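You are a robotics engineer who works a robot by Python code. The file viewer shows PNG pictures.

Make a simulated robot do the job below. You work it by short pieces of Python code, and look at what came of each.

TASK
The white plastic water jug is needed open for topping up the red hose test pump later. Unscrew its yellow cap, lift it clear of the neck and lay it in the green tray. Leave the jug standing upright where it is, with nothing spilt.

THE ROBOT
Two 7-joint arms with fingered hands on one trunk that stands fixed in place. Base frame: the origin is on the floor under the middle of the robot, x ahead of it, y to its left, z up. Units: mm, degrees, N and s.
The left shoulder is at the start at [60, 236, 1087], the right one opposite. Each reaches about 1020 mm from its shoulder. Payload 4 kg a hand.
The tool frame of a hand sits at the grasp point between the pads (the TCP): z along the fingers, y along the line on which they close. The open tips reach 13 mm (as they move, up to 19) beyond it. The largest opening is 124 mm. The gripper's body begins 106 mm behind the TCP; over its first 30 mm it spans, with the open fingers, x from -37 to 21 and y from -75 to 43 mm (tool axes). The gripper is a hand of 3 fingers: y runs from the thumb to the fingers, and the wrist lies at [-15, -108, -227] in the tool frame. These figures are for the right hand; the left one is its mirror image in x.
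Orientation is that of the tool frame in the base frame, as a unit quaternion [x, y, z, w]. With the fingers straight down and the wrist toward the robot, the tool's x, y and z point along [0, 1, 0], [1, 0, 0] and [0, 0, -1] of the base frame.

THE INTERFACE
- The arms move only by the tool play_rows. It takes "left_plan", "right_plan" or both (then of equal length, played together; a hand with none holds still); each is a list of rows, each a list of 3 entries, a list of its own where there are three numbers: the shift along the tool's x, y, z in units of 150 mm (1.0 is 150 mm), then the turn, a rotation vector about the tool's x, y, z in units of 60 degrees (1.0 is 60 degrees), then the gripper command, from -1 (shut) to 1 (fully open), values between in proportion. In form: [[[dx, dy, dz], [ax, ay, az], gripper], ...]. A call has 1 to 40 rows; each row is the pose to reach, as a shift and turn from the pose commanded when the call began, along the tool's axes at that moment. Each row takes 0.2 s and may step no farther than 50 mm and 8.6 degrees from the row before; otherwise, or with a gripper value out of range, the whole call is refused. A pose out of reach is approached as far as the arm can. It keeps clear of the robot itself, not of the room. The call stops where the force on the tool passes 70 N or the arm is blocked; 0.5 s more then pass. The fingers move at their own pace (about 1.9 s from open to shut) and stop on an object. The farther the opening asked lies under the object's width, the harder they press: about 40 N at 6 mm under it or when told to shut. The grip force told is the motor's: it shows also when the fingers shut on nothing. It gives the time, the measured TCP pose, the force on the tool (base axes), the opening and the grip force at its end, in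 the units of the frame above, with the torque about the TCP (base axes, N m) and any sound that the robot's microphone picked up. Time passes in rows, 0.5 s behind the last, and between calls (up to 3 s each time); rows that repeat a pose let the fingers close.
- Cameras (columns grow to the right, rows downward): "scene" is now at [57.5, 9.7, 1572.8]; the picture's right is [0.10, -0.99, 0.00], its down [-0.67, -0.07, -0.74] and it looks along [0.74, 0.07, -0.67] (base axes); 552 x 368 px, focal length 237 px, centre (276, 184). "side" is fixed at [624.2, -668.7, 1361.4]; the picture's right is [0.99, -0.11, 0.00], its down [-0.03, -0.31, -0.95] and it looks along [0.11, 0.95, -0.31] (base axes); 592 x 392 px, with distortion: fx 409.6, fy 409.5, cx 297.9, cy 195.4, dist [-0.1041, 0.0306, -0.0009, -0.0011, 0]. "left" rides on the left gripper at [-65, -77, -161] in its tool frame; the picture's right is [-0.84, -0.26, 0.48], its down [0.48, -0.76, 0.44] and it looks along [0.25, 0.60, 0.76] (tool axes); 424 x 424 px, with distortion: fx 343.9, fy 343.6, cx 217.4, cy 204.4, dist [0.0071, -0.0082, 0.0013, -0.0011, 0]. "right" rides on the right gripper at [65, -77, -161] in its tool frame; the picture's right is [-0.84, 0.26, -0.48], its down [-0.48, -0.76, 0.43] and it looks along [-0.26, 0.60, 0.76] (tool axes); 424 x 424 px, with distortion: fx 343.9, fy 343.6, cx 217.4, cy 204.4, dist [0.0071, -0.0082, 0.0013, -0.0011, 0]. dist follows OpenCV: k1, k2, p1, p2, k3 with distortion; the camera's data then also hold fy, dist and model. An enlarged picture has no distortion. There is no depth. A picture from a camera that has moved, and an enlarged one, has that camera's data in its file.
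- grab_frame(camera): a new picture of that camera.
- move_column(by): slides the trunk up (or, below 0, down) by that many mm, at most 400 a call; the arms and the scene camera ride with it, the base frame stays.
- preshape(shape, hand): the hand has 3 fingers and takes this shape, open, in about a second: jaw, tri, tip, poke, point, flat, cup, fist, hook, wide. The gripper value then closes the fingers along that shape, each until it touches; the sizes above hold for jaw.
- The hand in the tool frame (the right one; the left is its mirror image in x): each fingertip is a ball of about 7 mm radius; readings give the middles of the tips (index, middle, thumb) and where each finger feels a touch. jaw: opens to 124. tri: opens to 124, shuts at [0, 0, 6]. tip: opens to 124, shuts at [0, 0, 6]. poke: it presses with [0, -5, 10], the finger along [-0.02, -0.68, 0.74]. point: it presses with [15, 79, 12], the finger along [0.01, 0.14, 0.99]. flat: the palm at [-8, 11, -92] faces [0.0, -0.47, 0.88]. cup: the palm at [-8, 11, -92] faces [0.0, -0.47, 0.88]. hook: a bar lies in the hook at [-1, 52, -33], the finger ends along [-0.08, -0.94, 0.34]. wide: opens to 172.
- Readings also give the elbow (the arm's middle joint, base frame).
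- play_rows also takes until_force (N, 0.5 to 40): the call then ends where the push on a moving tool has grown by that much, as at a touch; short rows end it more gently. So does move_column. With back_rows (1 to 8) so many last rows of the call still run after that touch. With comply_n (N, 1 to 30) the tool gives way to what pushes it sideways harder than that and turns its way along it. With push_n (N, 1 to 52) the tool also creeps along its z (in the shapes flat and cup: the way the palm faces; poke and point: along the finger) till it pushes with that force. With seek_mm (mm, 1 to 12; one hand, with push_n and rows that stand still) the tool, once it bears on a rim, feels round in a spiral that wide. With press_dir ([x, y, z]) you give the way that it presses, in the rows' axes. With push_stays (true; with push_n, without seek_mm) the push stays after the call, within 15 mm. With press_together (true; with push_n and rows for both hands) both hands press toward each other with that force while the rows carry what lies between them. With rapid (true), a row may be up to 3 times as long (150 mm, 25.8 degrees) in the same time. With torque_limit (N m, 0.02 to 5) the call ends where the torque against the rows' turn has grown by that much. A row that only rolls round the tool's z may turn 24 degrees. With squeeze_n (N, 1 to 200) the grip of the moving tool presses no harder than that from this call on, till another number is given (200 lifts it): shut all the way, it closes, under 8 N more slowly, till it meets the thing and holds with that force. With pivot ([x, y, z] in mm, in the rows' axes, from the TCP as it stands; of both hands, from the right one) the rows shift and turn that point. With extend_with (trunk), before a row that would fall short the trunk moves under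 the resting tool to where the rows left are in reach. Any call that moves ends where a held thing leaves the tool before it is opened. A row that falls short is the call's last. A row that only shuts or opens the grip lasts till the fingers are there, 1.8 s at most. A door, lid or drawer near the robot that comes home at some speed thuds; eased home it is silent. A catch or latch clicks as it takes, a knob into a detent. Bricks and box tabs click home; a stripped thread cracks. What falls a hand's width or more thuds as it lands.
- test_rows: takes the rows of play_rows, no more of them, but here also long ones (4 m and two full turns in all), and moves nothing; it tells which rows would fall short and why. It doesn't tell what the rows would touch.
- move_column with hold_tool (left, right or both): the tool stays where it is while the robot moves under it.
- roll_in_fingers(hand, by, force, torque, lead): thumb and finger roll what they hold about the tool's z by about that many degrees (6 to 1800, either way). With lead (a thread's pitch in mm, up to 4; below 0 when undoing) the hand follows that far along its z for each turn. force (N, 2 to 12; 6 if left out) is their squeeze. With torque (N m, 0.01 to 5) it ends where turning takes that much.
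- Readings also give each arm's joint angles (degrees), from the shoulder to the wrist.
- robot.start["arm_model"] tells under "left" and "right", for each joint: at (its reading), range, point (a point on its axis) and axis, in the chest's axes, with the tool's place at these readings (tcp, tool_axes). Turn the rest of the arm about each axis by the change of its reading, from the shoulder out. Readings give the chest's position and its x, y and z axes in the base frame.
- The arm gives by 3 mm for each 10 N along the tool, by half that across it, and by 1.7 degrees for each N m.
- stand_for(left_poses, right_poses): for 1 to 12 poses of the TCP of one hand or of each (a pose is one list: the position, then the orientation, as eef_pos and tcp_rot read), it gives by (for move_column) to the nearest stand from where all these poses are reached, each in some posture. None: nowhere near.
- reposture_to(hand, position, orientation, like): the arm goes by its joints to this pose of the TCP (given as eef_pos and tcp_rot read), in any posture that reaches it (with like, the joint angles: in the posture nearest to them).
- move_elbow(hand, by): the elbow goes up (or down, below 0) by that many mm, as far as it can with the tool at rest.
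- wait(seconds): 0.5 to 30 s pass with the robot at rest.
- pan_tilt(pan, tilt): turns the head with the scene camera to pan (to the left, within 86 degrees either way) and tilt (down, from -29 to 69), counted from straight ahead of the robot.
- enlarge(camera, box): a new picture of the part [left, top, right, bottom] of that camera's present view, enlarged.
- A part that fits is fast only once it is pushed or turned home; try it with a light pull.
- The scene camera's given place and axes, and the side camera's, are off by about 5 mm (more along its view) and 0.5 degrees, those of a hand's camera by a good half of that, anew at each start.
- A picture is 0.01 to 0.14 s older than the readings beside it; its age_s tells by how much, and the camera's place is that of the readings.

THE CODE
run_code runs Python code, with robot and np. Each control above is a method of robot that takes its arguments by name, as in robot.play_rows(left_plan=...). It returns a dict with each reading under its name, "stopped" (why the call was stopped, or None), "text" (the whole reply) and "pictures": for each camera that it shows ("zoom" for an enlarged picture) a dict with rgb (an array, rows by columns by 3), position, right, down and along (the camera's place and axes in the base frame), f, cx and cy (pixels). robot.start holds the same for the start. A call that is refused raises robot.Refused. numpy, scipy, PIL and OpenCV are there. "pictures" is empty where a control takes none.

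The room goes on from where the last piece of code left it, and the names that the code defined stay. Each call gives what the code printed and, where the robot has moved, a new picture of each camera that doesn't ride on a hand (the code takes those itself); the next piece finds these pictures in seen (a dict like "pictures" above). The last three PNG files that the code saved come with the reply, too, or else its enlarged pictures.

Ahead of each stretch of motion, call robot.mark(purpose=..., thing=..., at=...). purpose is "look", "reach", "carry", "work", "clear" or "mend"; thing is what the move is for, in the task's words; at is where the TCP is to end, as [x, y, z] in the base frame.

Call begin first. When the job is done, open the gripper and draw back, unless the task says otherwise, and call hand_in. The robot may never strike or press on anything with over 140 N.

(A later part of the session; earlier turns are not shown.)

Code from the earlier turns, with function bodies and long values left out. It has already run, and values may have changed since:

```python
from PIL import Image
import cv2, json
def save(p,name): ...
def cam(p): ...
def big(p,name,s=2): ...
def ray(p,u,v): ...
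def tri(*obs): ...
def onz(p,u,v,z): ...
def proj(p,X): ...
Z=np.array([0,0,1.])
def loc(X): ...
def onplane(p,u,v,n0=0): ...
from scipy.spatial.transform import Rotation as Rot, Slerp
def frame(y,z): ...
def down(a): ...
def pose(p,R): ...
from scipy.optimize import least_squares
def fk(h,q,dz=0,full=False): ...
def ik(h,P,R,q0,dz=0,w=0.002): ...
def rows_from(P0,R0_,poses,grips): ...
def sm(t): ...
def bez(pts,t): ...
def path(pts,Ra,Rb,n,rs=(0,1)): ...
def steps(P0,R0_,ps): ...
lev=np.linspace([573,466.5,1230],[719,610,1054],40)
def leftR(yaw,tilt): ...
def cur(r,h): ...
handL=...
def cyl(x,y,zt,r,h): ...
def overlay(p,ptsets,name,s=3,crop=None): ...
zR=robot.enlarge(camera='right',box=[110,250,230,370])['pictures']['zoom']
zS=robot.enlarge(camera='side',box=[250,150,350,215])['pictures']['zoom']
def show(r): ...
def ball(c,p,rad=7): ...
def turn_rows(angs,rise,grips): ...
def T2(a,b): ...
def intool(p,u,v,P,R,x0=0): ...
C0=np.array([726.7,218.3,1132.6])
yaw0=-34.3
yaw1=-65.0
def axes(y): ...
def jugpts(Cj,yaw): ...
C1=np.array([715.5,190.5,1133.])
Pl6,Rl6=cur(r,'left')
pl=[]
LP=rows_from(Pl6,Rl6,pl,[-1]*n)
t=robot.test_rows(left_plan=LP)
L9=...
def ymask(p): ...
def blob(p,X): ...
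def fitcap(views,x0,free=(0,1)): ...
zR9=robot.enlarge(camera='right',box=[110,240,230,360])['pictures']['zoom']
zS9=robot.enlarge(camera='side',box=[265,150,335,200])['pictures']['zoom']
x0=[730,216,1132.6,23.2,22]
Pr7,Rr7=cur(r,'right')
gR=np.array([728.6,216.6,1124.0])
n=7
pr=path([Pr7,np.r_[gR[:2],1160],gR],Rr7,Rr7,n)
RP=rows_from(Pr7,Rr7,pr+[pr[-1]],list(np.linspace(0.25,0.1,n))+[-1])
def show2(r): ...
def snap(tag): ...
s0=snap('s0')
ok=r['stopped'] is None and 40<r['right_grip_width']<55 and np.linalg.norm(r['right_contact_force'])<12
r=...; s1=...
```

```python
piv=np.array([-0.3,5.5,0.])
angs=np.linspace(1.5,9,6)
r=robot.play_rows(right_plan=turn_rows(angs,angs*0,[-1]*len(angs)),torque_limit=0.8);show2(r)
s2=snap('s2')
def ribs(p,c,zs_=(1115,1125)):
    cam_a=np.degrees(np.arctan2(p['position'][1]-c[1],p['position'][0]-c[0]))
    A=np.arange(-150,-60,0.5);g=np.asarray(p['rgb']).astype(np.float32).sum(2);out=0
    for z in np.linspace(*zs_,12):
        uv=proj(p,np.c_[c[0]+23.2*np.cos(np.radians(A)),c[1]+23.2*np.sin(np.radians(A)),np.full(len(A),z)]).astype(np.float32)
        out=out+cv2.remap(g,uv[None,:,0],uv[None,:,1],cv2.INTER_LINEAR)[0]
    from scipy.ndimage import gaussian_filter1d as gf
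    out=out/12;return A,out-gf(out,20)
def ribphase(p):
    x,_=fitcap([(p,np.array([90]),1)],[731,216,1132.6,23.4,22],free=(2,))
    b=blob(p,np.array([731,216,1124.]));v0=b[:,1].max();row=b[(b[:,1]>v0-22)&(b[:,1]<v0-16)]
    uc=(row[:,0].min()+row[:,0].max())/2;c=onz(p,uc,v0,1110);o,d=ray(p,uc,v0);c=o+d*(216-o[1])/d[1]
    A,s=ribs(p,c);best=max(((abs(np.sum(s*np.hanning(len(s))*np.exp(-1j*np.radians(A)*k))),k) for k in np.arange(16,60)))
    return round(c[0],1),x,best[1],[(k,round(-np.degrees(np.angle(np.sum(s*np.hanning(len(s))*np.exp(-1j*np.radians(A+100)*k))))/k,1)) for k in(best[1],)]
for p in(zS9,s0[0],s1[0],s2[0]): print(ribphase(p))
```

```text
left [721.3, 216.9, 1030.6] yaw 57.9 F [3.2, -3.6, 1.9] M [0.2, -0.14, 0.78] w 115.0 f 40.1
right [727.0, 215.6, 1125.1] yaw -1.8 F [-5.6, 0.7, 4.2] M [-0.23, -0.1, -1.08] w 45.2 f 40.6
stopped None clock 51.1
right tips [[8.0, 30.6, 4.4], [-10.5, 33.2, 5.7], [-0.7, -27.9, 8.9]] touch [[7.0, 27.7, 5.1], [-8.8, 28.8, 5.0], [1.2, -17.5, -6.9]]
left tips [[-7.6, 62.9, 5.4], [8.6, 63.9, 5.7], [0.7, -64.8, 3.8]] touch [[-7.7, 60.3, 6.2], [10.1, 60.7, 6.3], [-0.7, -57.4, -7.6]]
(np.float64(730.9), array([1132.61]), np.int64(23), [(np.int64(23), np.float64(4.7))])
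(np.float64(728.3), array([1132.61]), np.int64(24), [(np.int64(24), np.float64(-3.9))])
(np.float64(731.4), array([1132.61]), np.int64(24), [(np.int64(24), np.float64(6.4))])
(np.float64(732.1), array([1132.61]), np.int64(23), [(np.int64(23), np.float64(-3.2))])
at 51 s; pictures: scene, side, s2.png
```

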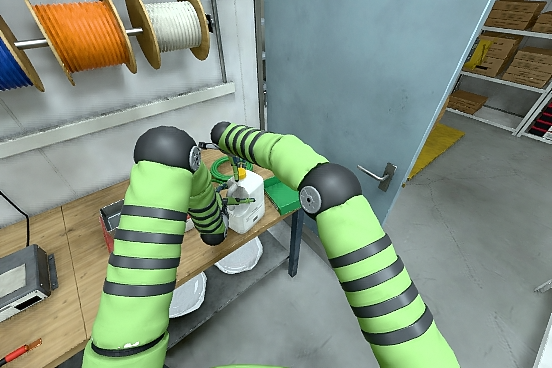

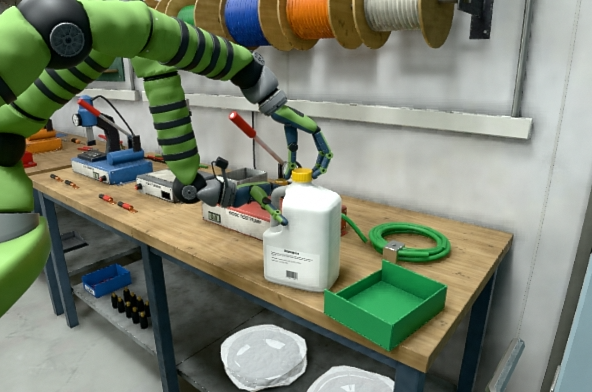

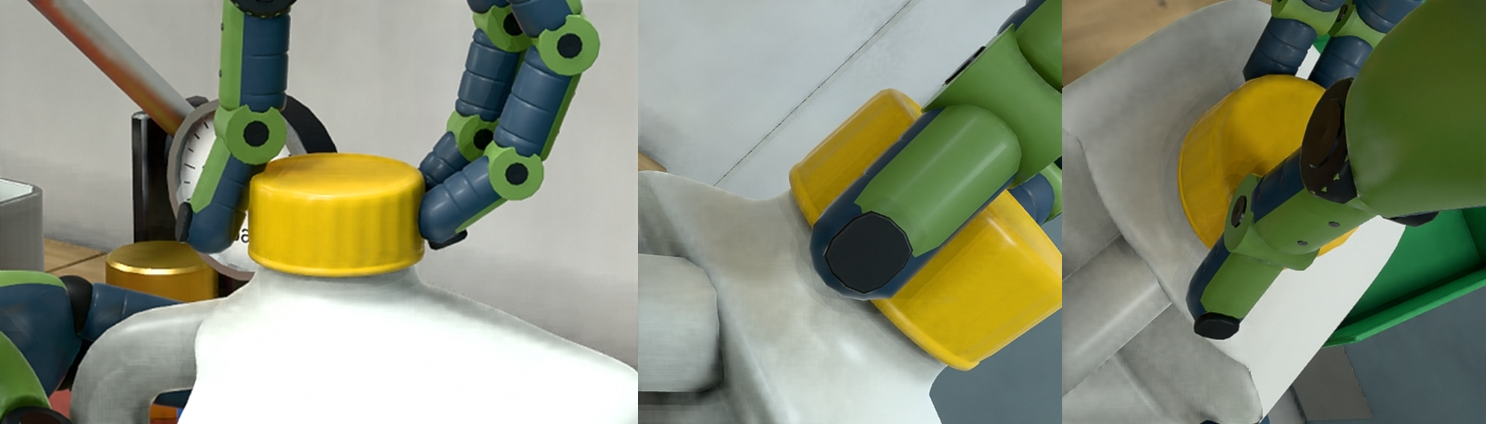

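```python
angs=np.linspace(1.5,9,6)
r=robot.play_rows(right_plan=turn_rows(angs,angs*0,[-1]*len(angs)),torque_limit=0.7);show2(r)
s3=snap('s3');print(ribphase(s3[0]))
```

```text
left [721.9, 219.3, 1031.4] yaw 56.8 F [7.2, -0.9, 1.8] M [0.03, 0.02, 0.24] w 115.2 f 39.6
right [728.2, 216.1, 1125.9] yaw 8.9 F [-3.0, 2.7, 4.6] M [-0.01, -0.06, 0.03] w 44.3 f 40.2
stopped None clock 53.0
right tips [[8.7, 29.9, 5.4], [-9.0, 34.5, 6.0], [-3.5, -27.2, 7.8]] touch [[7.5, 25.9, 4.5], [-8.8, 29.9, 6.4], [-1.7, -17.2, -6.3]]
left tips [[-7.6, 62.9, 5.4], [8.7, 64.8, 5.4], [0.7, -65.0, 2.8]] touch [[-8.2, 60.8, 5.3], [9.1, 60.0, 6.7], [-0.2, -56.8, -8.6]]
(np.float64(733.0), array([1132.91]), np.int64(22), [(np.int64(22), np.float64(4.1))])
at 53 s; pictures: scene, side, s3.png
```

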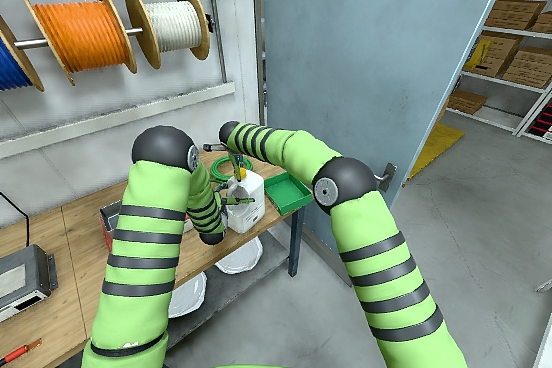

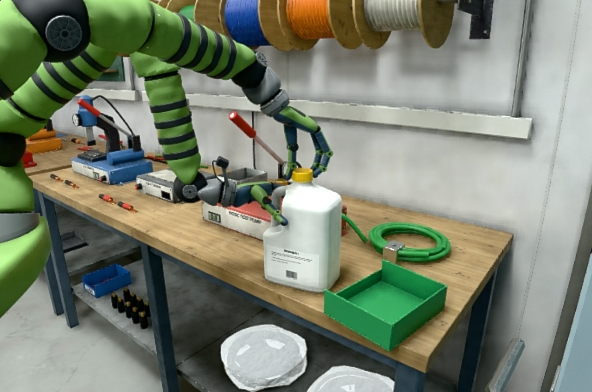

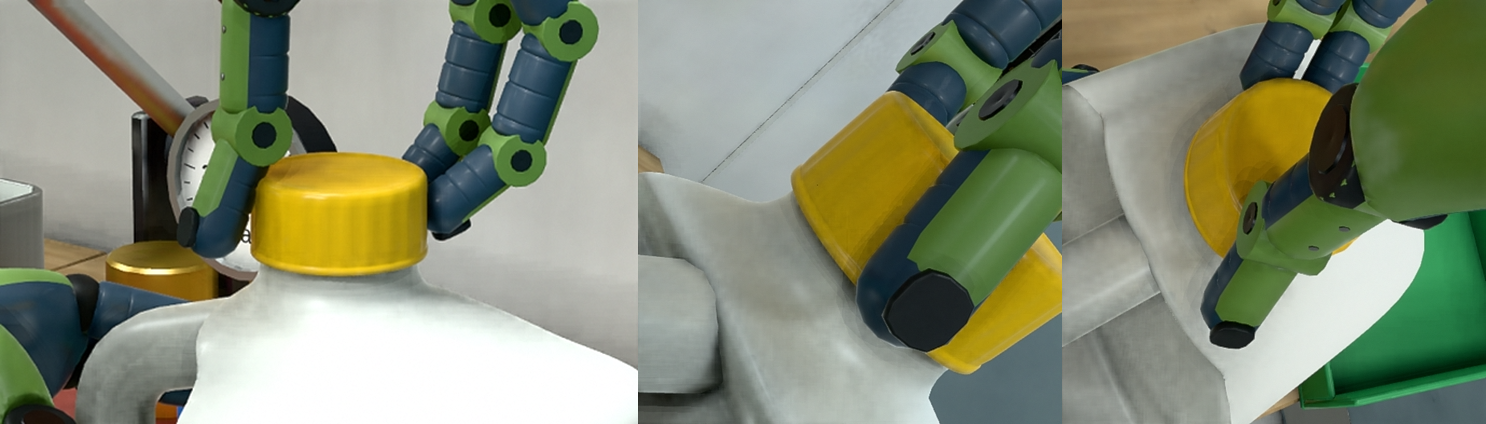

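```python
def stroke_poses(P0,R0_,axis,a_list,rise,piv_end,blend=4):
    # poses turning about the vertical line through axis; the tool offset blends to piv_end
    off0=R0_.inv().apply(np.r_[axis[:2],P0[2]]-P0);out=[]
    for i,a in enumerate(a_list):
        s=min(1,(i+1)/blend);off=off0*(1-s)+np.array(piv_end)*s
        R=Rot.from_euler('z',a,degrees=True)*R0_
        out.append((np.r_[axis[:2],P0[2]+rise*a/a_list[-1]]-R.apply(off)*[1,1,0],R))
    return out
def yawof(R): return np.degrees(np.arctan2(*R.apply([0,1,0])[[1,0]]))
Pr8,Rr8=cur(r,'right')
axis=Pr8+Rr8.apply([-2.3,5.7,0]);print('axis',axis)
tot=73-yawof(Rr8);n=11
al=[tot*(0.5*sm(i/n)+0.5*i/n) for i in range(1,n+1)]
ps=stroke_poses(Pr8,Rr8,axis,al,1.8,[-0.7,5.0,0])
RP=rows_from(Pr8,Rr8,ps,[-1]*n);print(steps(Pr8,Rr8,ps))
t=robot.test_rows(right_plan=RP);print(t['text'])
if 'every row is in reach' in t['text']:
    r=robot.play_rows(right_plan=RP,squeeze_n=15,torque_limit=0.8);show2(r);print(ps[-1][0])
    s4=snap('s4');print(ribphase(s4[0]))
```

```text
axis [ 734.18761835  214.71172853 1125.93359807]
(np.float64(1.013197328356664), np.float64(7.2696779010478165))
every row is in reach
right fingertips at the last pose, as now bent (base frame): [[733.0, 240.0, 1121.0], [751.0, 239.0, 1120.0], [727.0, 181.0, 1117.0]]
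left [721.7, 219.4, 1031.3] yaw 56.8 F [6.9, 0.0, 1.7] M [0.01, -0.03, 0.14] w 115.2 f 40.0
right [730.0, 209.0, 1128.1] yaw 73.2 F [-5.2, -0.3, 1.8] M [-0.03, 0.0, -0.05] w 46.3 f 14.8
stopped None clock 55.8
right tips [[7.2, 29.2, 5.2], [-9.3, 31.9, 4.8], [1.2, -31.1, 7.1]] touch [[5.7, 25.3, 4.5], [-9.0, 26.2, 5.1], [1.8, -18.7, -5.0]]
left tips [[-7.6, 62.9, 5.4], [8.7, 64.8, 5.4], [0.2, -65.4, 4.0]] touch [[-7.6, 59.5, 5.7], [9.0, 59.7, 5.7], [0.1, -57.0, -8.0]]
[ 732.05638527  210.13497556 1127.7       ]
(np.float64(727.8), array([1092.22]), np.int64(31), [(np.int64(31), np.float64(0.8))])
at 56 s; pictures: scene, side, s4.png
```

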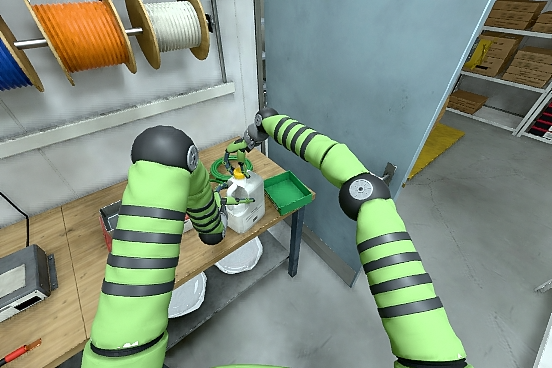

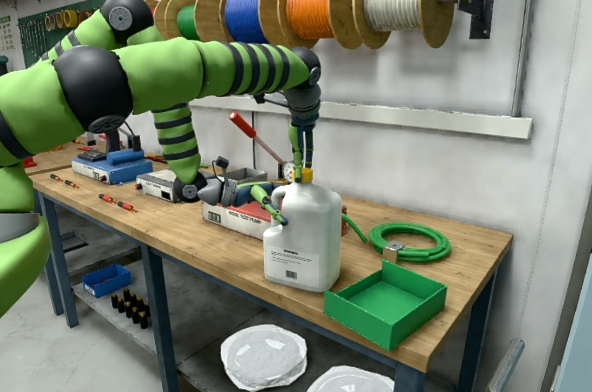

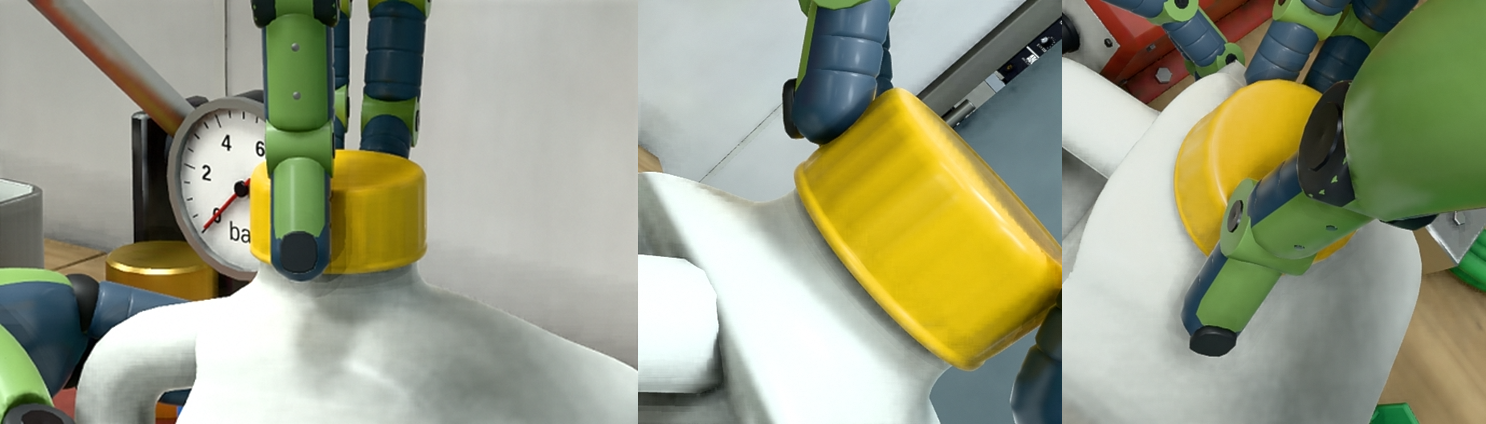

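```python
axis=np.array([731.8,213.6,0]);off=np.array([-0.6,3.6,0])
def gpose(yaw,z):
    R=down(yaw);return np.r_[axis[:2],z]-R.apply(off)*[1,1,0],R
def swing_back(r,z,yaw=-20):
    P,R=cur(r,'right');y0=yawof(R);n=10
    ps=[(P,R)]
    off0=P-gpose(y0,z)[0]
    for i in range(1,n+1):
        s=0.7*sm(i/n)+0.3*i/n;p,q=gpose(y0+(yaw-y0)*s,z);ps.append((p+off0*(1-s)*[0.5,0.5,1],Rot.from_euler('z',(yaw-y0)*s,degrees=True)*R))
    return robot.play_rows(right_plan=rows_from(P,R,ps,[0.17]*(n+1)))
def grip_turn(r,z,rise,yaw=73):
    P,R=cur(r,'right');y0=yawof(R);n=13
    p0=gpose(y0,z)[0];ps=[(p0,R),(p0,R)]
    for i in range(1,n+1):
        s=0.35*sm(i/n)+0.65*i/n;ps.append((gpose(y0+(yaw-y0)*s,z+rise*s**1.5)[0],Rot.from_euler('z',(yaw-y0)*s,degrees=True)*R))
    return robot.play_rows(right_plan=rows_from(P,R,ps,[0.0]+[-1]*(n+1)),squeeze_n=15,torque_limit=0.8)
robot.mark(purpose='work',thing='yellow cap',at=gpose(-20,1126.5)[0].tolist())
r=swing_back(r,1126.5);show2(r)
zS=robot.enlarge(camera='side',box=[265,150,335,200])['pictures']['zoom']
zR=robot.enlarge(camera='right',box=[110,200,310,400])['pictures']['zoom']
print(fitcap([(zR,np.array([135,180,225]),1)],[731,214,1133.3,23.2,22]),fitcap([(zS,np.array([0,180,270]),1)],[731,213.6,1133.3,23.4,22],free=(0,2)))
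s5=snap('s5')
```

```text
left [719.9, 219.0, 1030.7] yaw 56.5 F [3.0, -0.5, 3.0] M [0.12, -0.12, -0.01] w 115.1 f 40.6
right [731.4, 216.2, 1124.4] yaw -19.8 F [0.1, -0.1, -0.3] M [0.06, -0.01, 0.01] w 72.1 f 0.1
stopped None clock 60.0
right tips [[7.2, 43.3, 5.2], [-9.1, 44.6, 4.3], [-0.2, -43.6, 5.9]] touch None
left tips [[-8.1, 63.2, 6.4], [9.5, 64.5, 6.4], [-0.6, -64.8, 2.8]] touch [[-8.2, 60.5, 6.5], [9.5, 60.6, 6.2], [-1.1, -57.3, -8.0]]
(array([732.04, 215.91]), array([-0.1,  0.1, -0.1])) (array([ 731.03, 1133.7 ]), array([ 0.1,  0.1, -0. ]))
at 60 s; pictures: scene, side, s5.png
```

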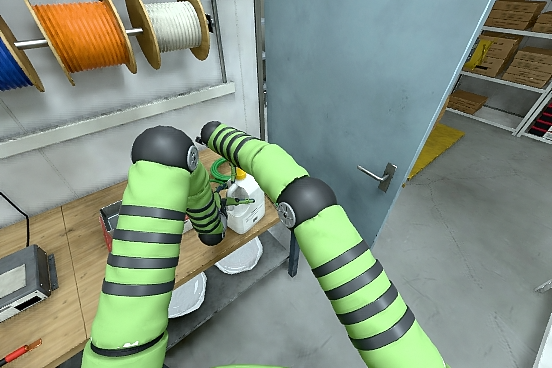

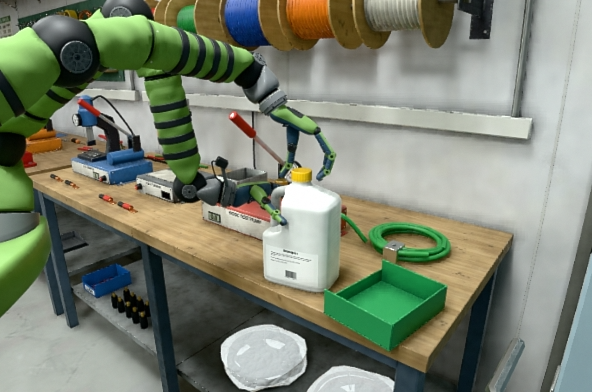

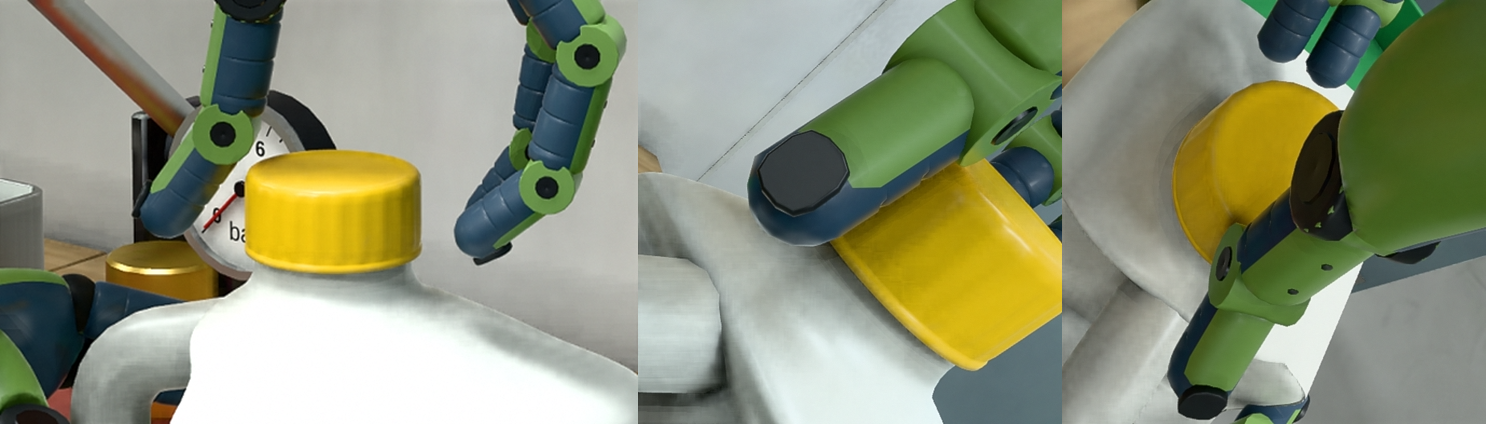

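```python
axis=np.array([731.5,214.9,0])
robot.mark(purpose='work',thing='yellow cap',at=gpose(73,1129)[0].tolist())
r=grip_turn(r,1126.5,2.5);show2(r)
s6=snap('s6')
def captop(p):
    m=ymask(p);X=np.array([731.3,215,1133.])
    u=int(proj(p,X+[10,0,0])[0,0]);col=np.where(m[:,u-2:u+3].mean(1)>0.5)[0]
    return col.min(),col.max(),round(float(np.linalg.norm(X-p['position'])/p['f']),3)
print([captop(p) for p in(zS9,s4[0],s5[0],s6[0])])
```

```text
left [719.8, 219.0, 1030.7] yaw 56.5 F [3.4, 1.3, 2.5] M [0.08, -0.07, 0.01] w 115.2 f 40.2
right [729.6, 207.5, 1128.4] yaw 72.6 F [-0.9, -3.0, 1.7] M [-0.1, -0.01, -0.06] w 48.3 f 14.9
stopped None clock 64.4
right tips [[7.5, 30.8, 5.3], [-9.6, 31.6, 4.7], [-0.3, -31.3, 6.7]] touch [[6.9, 26.7, 4.7], [-7.8, 26.6, 5.2], [2.1, -17.9, -6.0]]
left tips [[-8.1, 63.2, 6.4], [9.5, 64.5, 6.4], [-0.6, -64.8, 2.8]] touch [[-8.7, 60.7, 6.0], [8.6, 60.1, 5.0], [-1.2, -57.2, -7.4]]
[(np.int64(144), np.int64(253), 0.287), (np.int64(140), np.int64(251), 0.287), (np.int64(141), np.int64(251), 0.287), (np.int64(138), np.int64(247), 0.287)]
at 64 s; pictures: scene, side, s6.png
```

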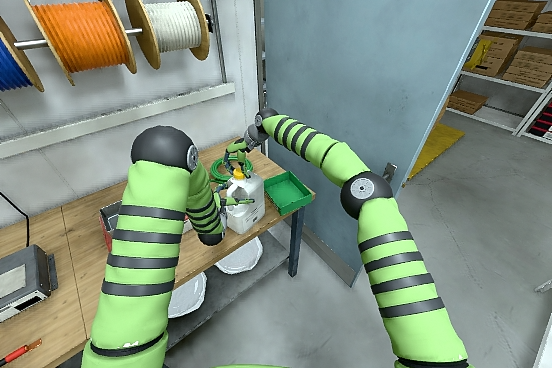

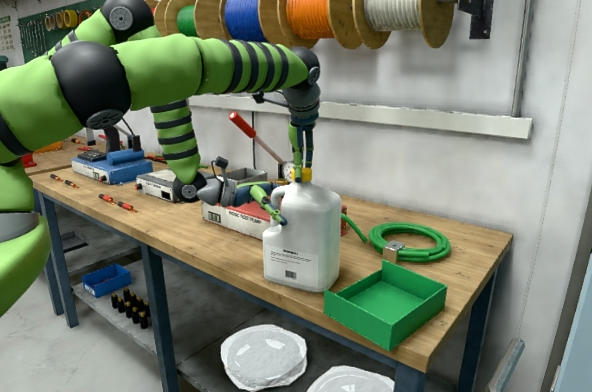

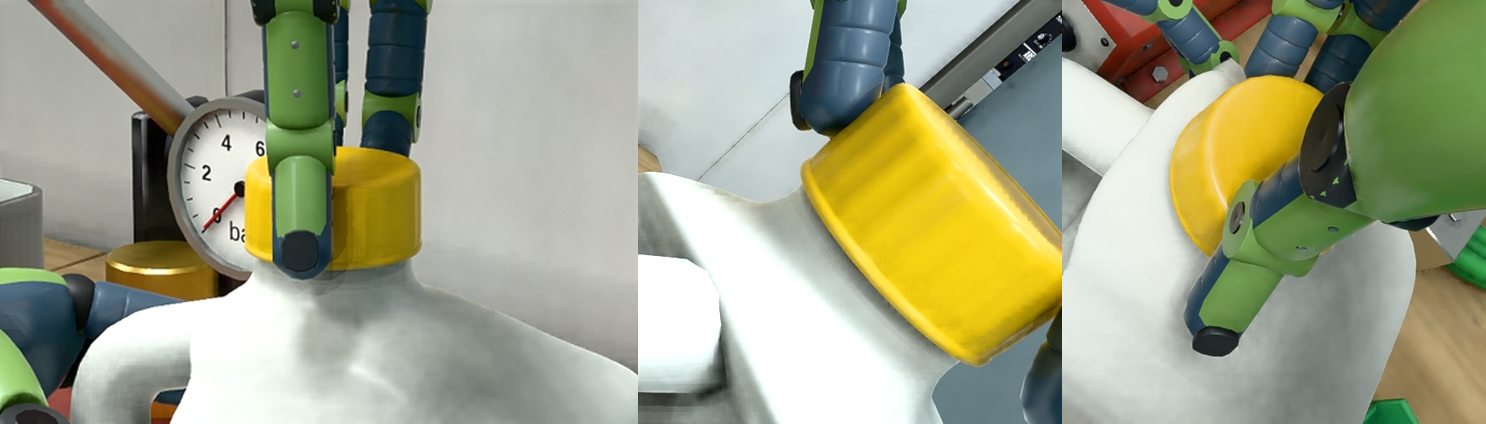

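```python
robot.mark(purpose='work',thing='yellow cap',at=gpose(73,1132)[0].tolist())
r=swing_back(r,1128.5);show(r)
r=grip_turn(r,1128.0,5.0);show2(r)
s7=snap('s7');print(captop(s7[0]))
```

```text
left [718.7, 218.1, 1029.9] yaw 56.5 F [1.0, -0.1, 1.6] M [0.14, -0.11, 0.0] w 115.1 f 39.9
right [727.5, 220.3, 1128.5] yaw -20.1 F [0.4, 0.7, -0.1] M [0.01, 0.0, -0.03] w 72.5 f 0.0
stopped None clock 68.1
left [718.6, 218.1, 1029.9] yaw 56.5 F [1.3, 1.1, 2.7] M [0.1, -0.12, 0.02] w 115.1 f 40.3
right [729.0, 209.9, 1133.2] yaw 73.3 F [-1.5, -0.5, -0.4] M [-0.02, 0.01, -0.01] w 47.9 f 14.8
stopped None clock 72.3
right tips [[8.5, 28.9, 4.8], [-8.8, 31.8, 5.4], [0.2, -31.5, 7.5]] touch [[6.9, 25.1, 5.0], [-8.1, 26.8, 5.2], [1.0, -20.4, -3.7]]
left tips [[-8.1, 63.2, 6.4], [9.5, 64.5, 6.4], [-0.6, -64.8, 2.8]] touch [[-8.2, 60.2, 6.2], [9.6, 59.7, 6.5], [-1.5, -56.2, -7.3]]
(np.int64(125), np.int64(236), 0.287)
at 72 s; pictures: scene, side, s7.png
```

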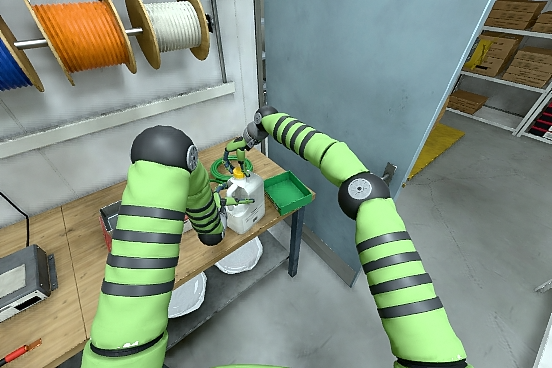

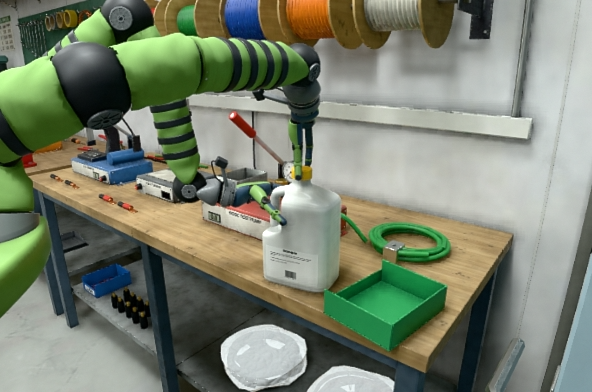

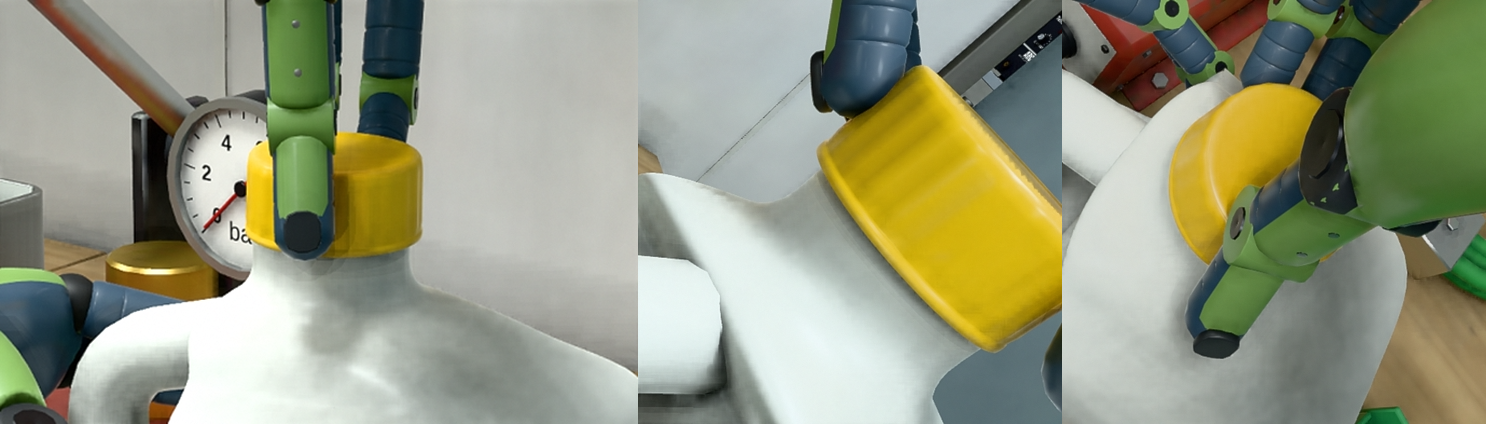

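```python
P,R=cur(r,'right')
ps=[(P+Z*d+np.array([0,1.0,0])*min(1,d/10),R) for d in(3,7,12,17,22,27,32)]
robot.mark(purpose='carry',thing='yellow cap',at=ps[-1][0].tolist())
r=robot.play_rows(right_plan=rows_from(P,R,ps,[-1]*len(ps)),until_force=6);show2(r)
a=robot.enlarge(camera='side',box=[255,135,345,205])['pictures']['zoom'];big(a,'S10.png')
L10=robot.grab_frame(camera='left')['pictures']['left'];big(L10,'L10.png')
R10=robot.grab_frame(camera='right')['pictures']['right'];big(R10,'R10.png')
```

```text
left [718.6, 218.1, 1029.9] yaw 56.5 F [0.0, 0.5, 2.9] M [0.12, -0.06, 0.01] w 115.1 f 40.2
right [731.4, 212.3, 1165.1] yaw 73.3 F [0.6, 0.1, 0.5] M [0.0, 0.03, 0.01] w 47.9 f 15.9
stopped None clock 74.3
right tips [[8.5, 28.9, 4.8], [-10.7, 31.9, 5.4], [-1.2, -31.3, 8.3]] touch [[7.4, 25.1, 5.5], [-8.4, 27.2, 5.2], [1.1, -19.3, -3.4]]
left tips [[-8.1, 63.2, 6.4], [9.5, 64.5, 6.4], [-0.6, -64.8, 2.8]] touch [[-8.1, 58.9, 5.4], [9.0, 60.1, 5.7], [-0.6, -57.3, -6.9]]
at 74 s; pictures: scene, side, S10.png, L10.png, R10.png
```

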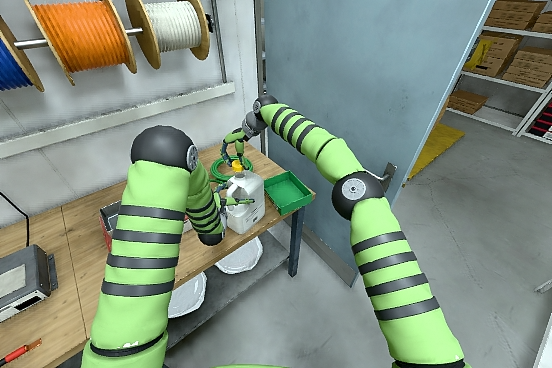

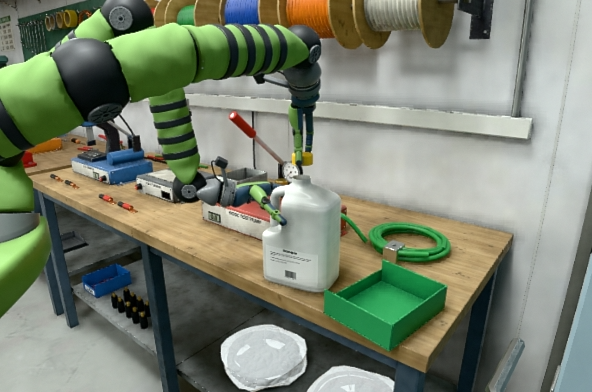

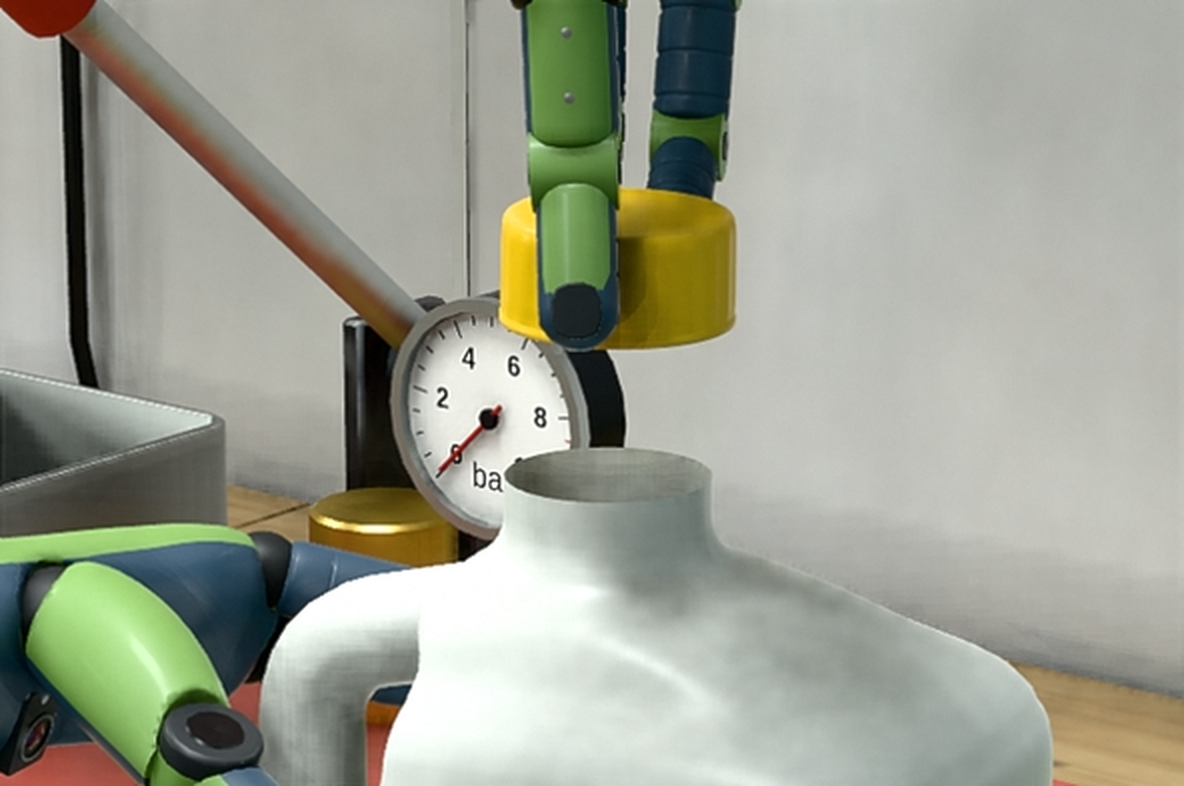

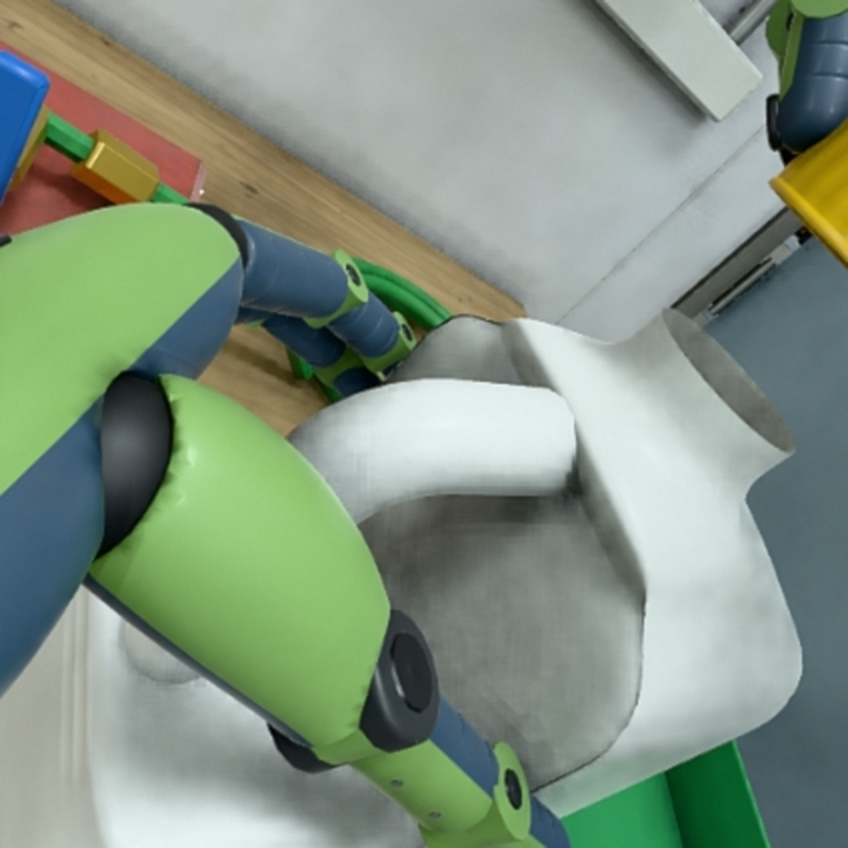

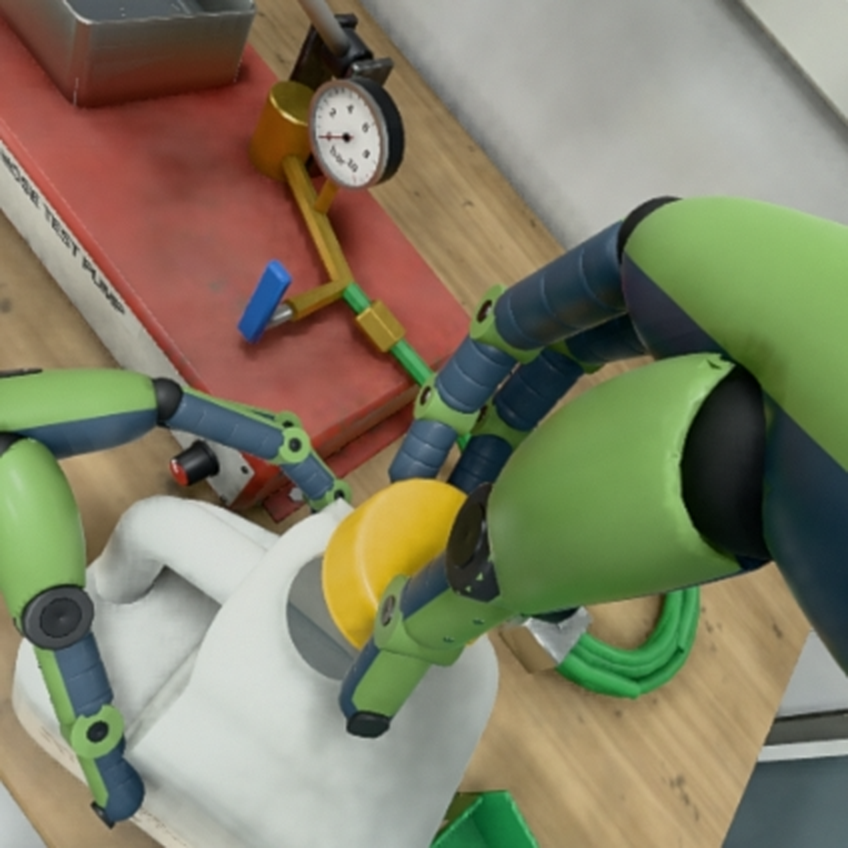

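```python
Pr9,Rr9=cur(r,'right');Pl9,Rl9=cur(r,'left')
T=np.array([868,33,903.]);n=24
pr=path([Pr9,np.array([800,110,1195]),np.array([872,28,1190]),np.array([868,33,1060]),T],Rr9,down(30),n,rs=(0,0.7))
zl_=Rl9.apply([0,0,1])
back=Pl9-zl_*125+Z*15
pl=[(Pl9,Rl9)]*5+path([Pl9,Pl9-zl_*85,back],Rl9,Rl9,14)+[(back,Rl9)]*5
gl=[0.5,0.7,0.75]+[0.75]*(n-3)
Cj=np.array([730,215,0]);Uj,Nj=axes(-33.5)
jug=np.array([Cj+u*Uj+m*Nj+Z*z for u in np.linspace(-82,82,12) for m in np.linspace(-56,56,8) for z in np.linspace(862,1075,12)]+list(cyl(730,215,1125,21,30)))
handR=np.vstack([handL*[-1,1,1],cyl(0,4,16,23,22)[::6]])
print(steps(Pr9,Rr9,pr),[round(np.min(np.linalg.norm((P+R.apply(handR))[:,None]-jug[None],axis=2))) for P,R in pr])
print([round(np.min(np.linalg.norm((P+R.apply(handL))[:,None]-lev[None],axis=2))) for P,R in pl])
LP=rows_from(Pl9,Rl9,pl,gl);RP=rows_from(Pr9,Rr9,pr,[-1]*n)
print(robot.test_rows(left_plan=LP,right_plan=RP)['text'])
print(robot.test_rows(right_plan=RP+rows_from(Pr9,Rr9,[(T-Z*28,down(30))],[-1]))['text'])
zt=robot.enlarge(camera='side',box=[310,240,460,360])['pictures']['zoom']
overlay(zt,[cyl(868,33,887,23,22)],'zt.png',2)
```

```text
(np.float64(26.889548012605857), np.float64(3.862908215378107)) [25, 26, 29, 32, 36, 48, 64, 83, 86, 87, 89, 91, 94, 98, 104, 106, 108, 109, 92, 80, 71, 66, 65, 65]
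[195, 195, 195, 195, 195, 194, 188, 181, 172, 162, 152, 142, 134, 127, 121, 116, 113, 111, 111, 111, 111, 111, 111, 111]
every row is in reach
left fingertips at the last pose, as now bent (base frame): [[663.0, 331.0, 1093.0], [659.0, 335.0, 1077.0], [588.0, 227.0, 1085.0]]
right fingertips at the last pose, as now bent (base frame): [[889.0, 54.0, 898.0], [901.0, 40.0, 898.0], [842.0, 16.0, 895.0]]
every row is in reach
right fingertips at the last pose, as now bent (base frame): [[889.0, 54.0, 870.0], [901.0, 40.0, 870.0], [842.0, 17.0, 867.0]]
at 74 s; pictures: scene, side, zt.png
```

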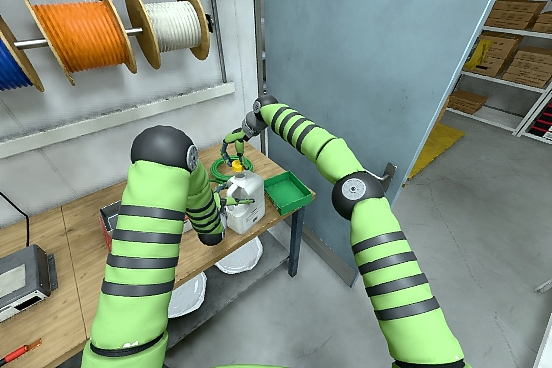

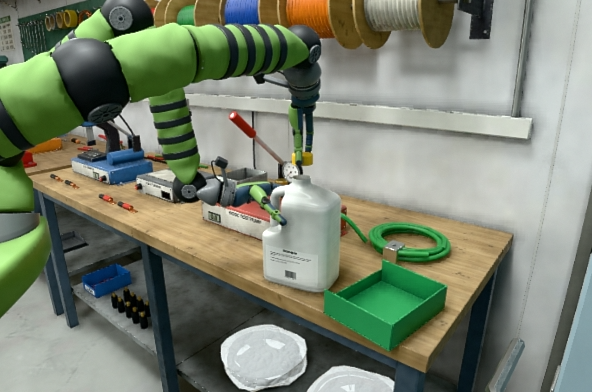

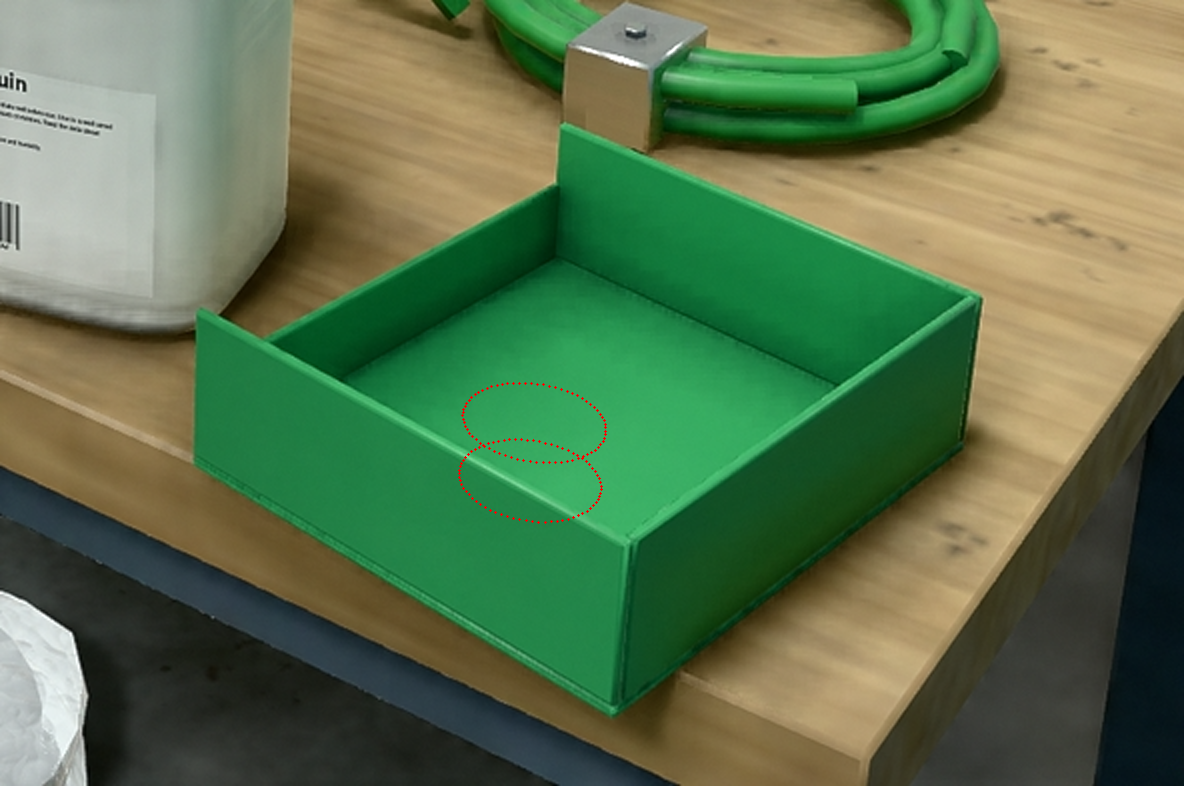

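```python
robot.mark(purpose='carry',thing='yellow cap',at=[868,33,882])
r=robot.play_rows(left_plan=LP,right_plan=RP);show2(r)
if r['stopped'] is None and r['right_grip_width']>40:
    P,R=cur(r,'right')
    ps=[(np.r_[P[:2],z],R) for z in np.linspace(P[2]-5,872,8)]
    r=robot.play_rows(right_plan=rows_from(P,R,ps,[-1]*len(ps)),until_force=2.5);show2(r)
zt=robot.enlarge(camera='side',box=[310,240,460,360])['pictures']['zoom'];big(zt,'zt.png')
R11=robot.grab_frame(camera='right')['pictures']['right'];big(R11,'R11.png')
```

```text
left [621.5, 282.8, 1087.4] yaw 56.4 F [0.0, -0.5, -0.1] M [0.03, -0.03, -0.02] w 150.6 f 0.1
right [867.9, 33.1, 900.7] yaw 30.0 F [-0.3, 0.0, -0.5] M [-0.03, 0.01, 0.0] w 45.5 f 15.1
stopped None clock 80.3
right tips [[8.4, 30.5, 4.9], [-8.3, 32.9, 6.0], [-0.6, -31.4, 7.3]] touch [[5.3, 26.0, 4.4], [-8.5, 26.7, 6.7], [0.9, -18.8, -2.6]]
left tips [[-7.9, 81.6, -3.3], [8.8, 81.8, -2.8], [-0.7, -82.1, -5.0]] touch None
left [621.4, 282.8, 1087.4] yaw 56.5 F [0.4, 0.5, -0.5] M [-0.03, 0.01, -0.03] w 150.6 f 0.0
right [867.4, 32.0, 882.5] yaw 30.0 F [-0.2, 1.4, 1.5] M [0.01, -0.02, 0.01] w 47.5 f 14.9
stopped stopped in row 8 (right hand): the force on the tool changed by as much as was asked; the commanded pose now lies on the row's line, as far along as the tool got clock 82.5
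right tips [[8.4, 30.5, 4.9], [-8.3, 32.9, 6.0], [1.2, -30.4, 8.0]] touch [[6.6, 26.1, 4.9], [-9.1, 26.1, 6.8], [2.1, -18.9, -4.1]]
left tips [[-7.9, 81.6, -3.3], [8.8, 81.8, -2.8], [-0.7, -82.1, -5.0]] touch None
stopped in row 8 (right hand): the force on the tool changed by as much as was asked; the commanded pose now lies on the row's line, as far along as the tool got
at 82 s; pictures: scene, side, zt.png, R11.png
```

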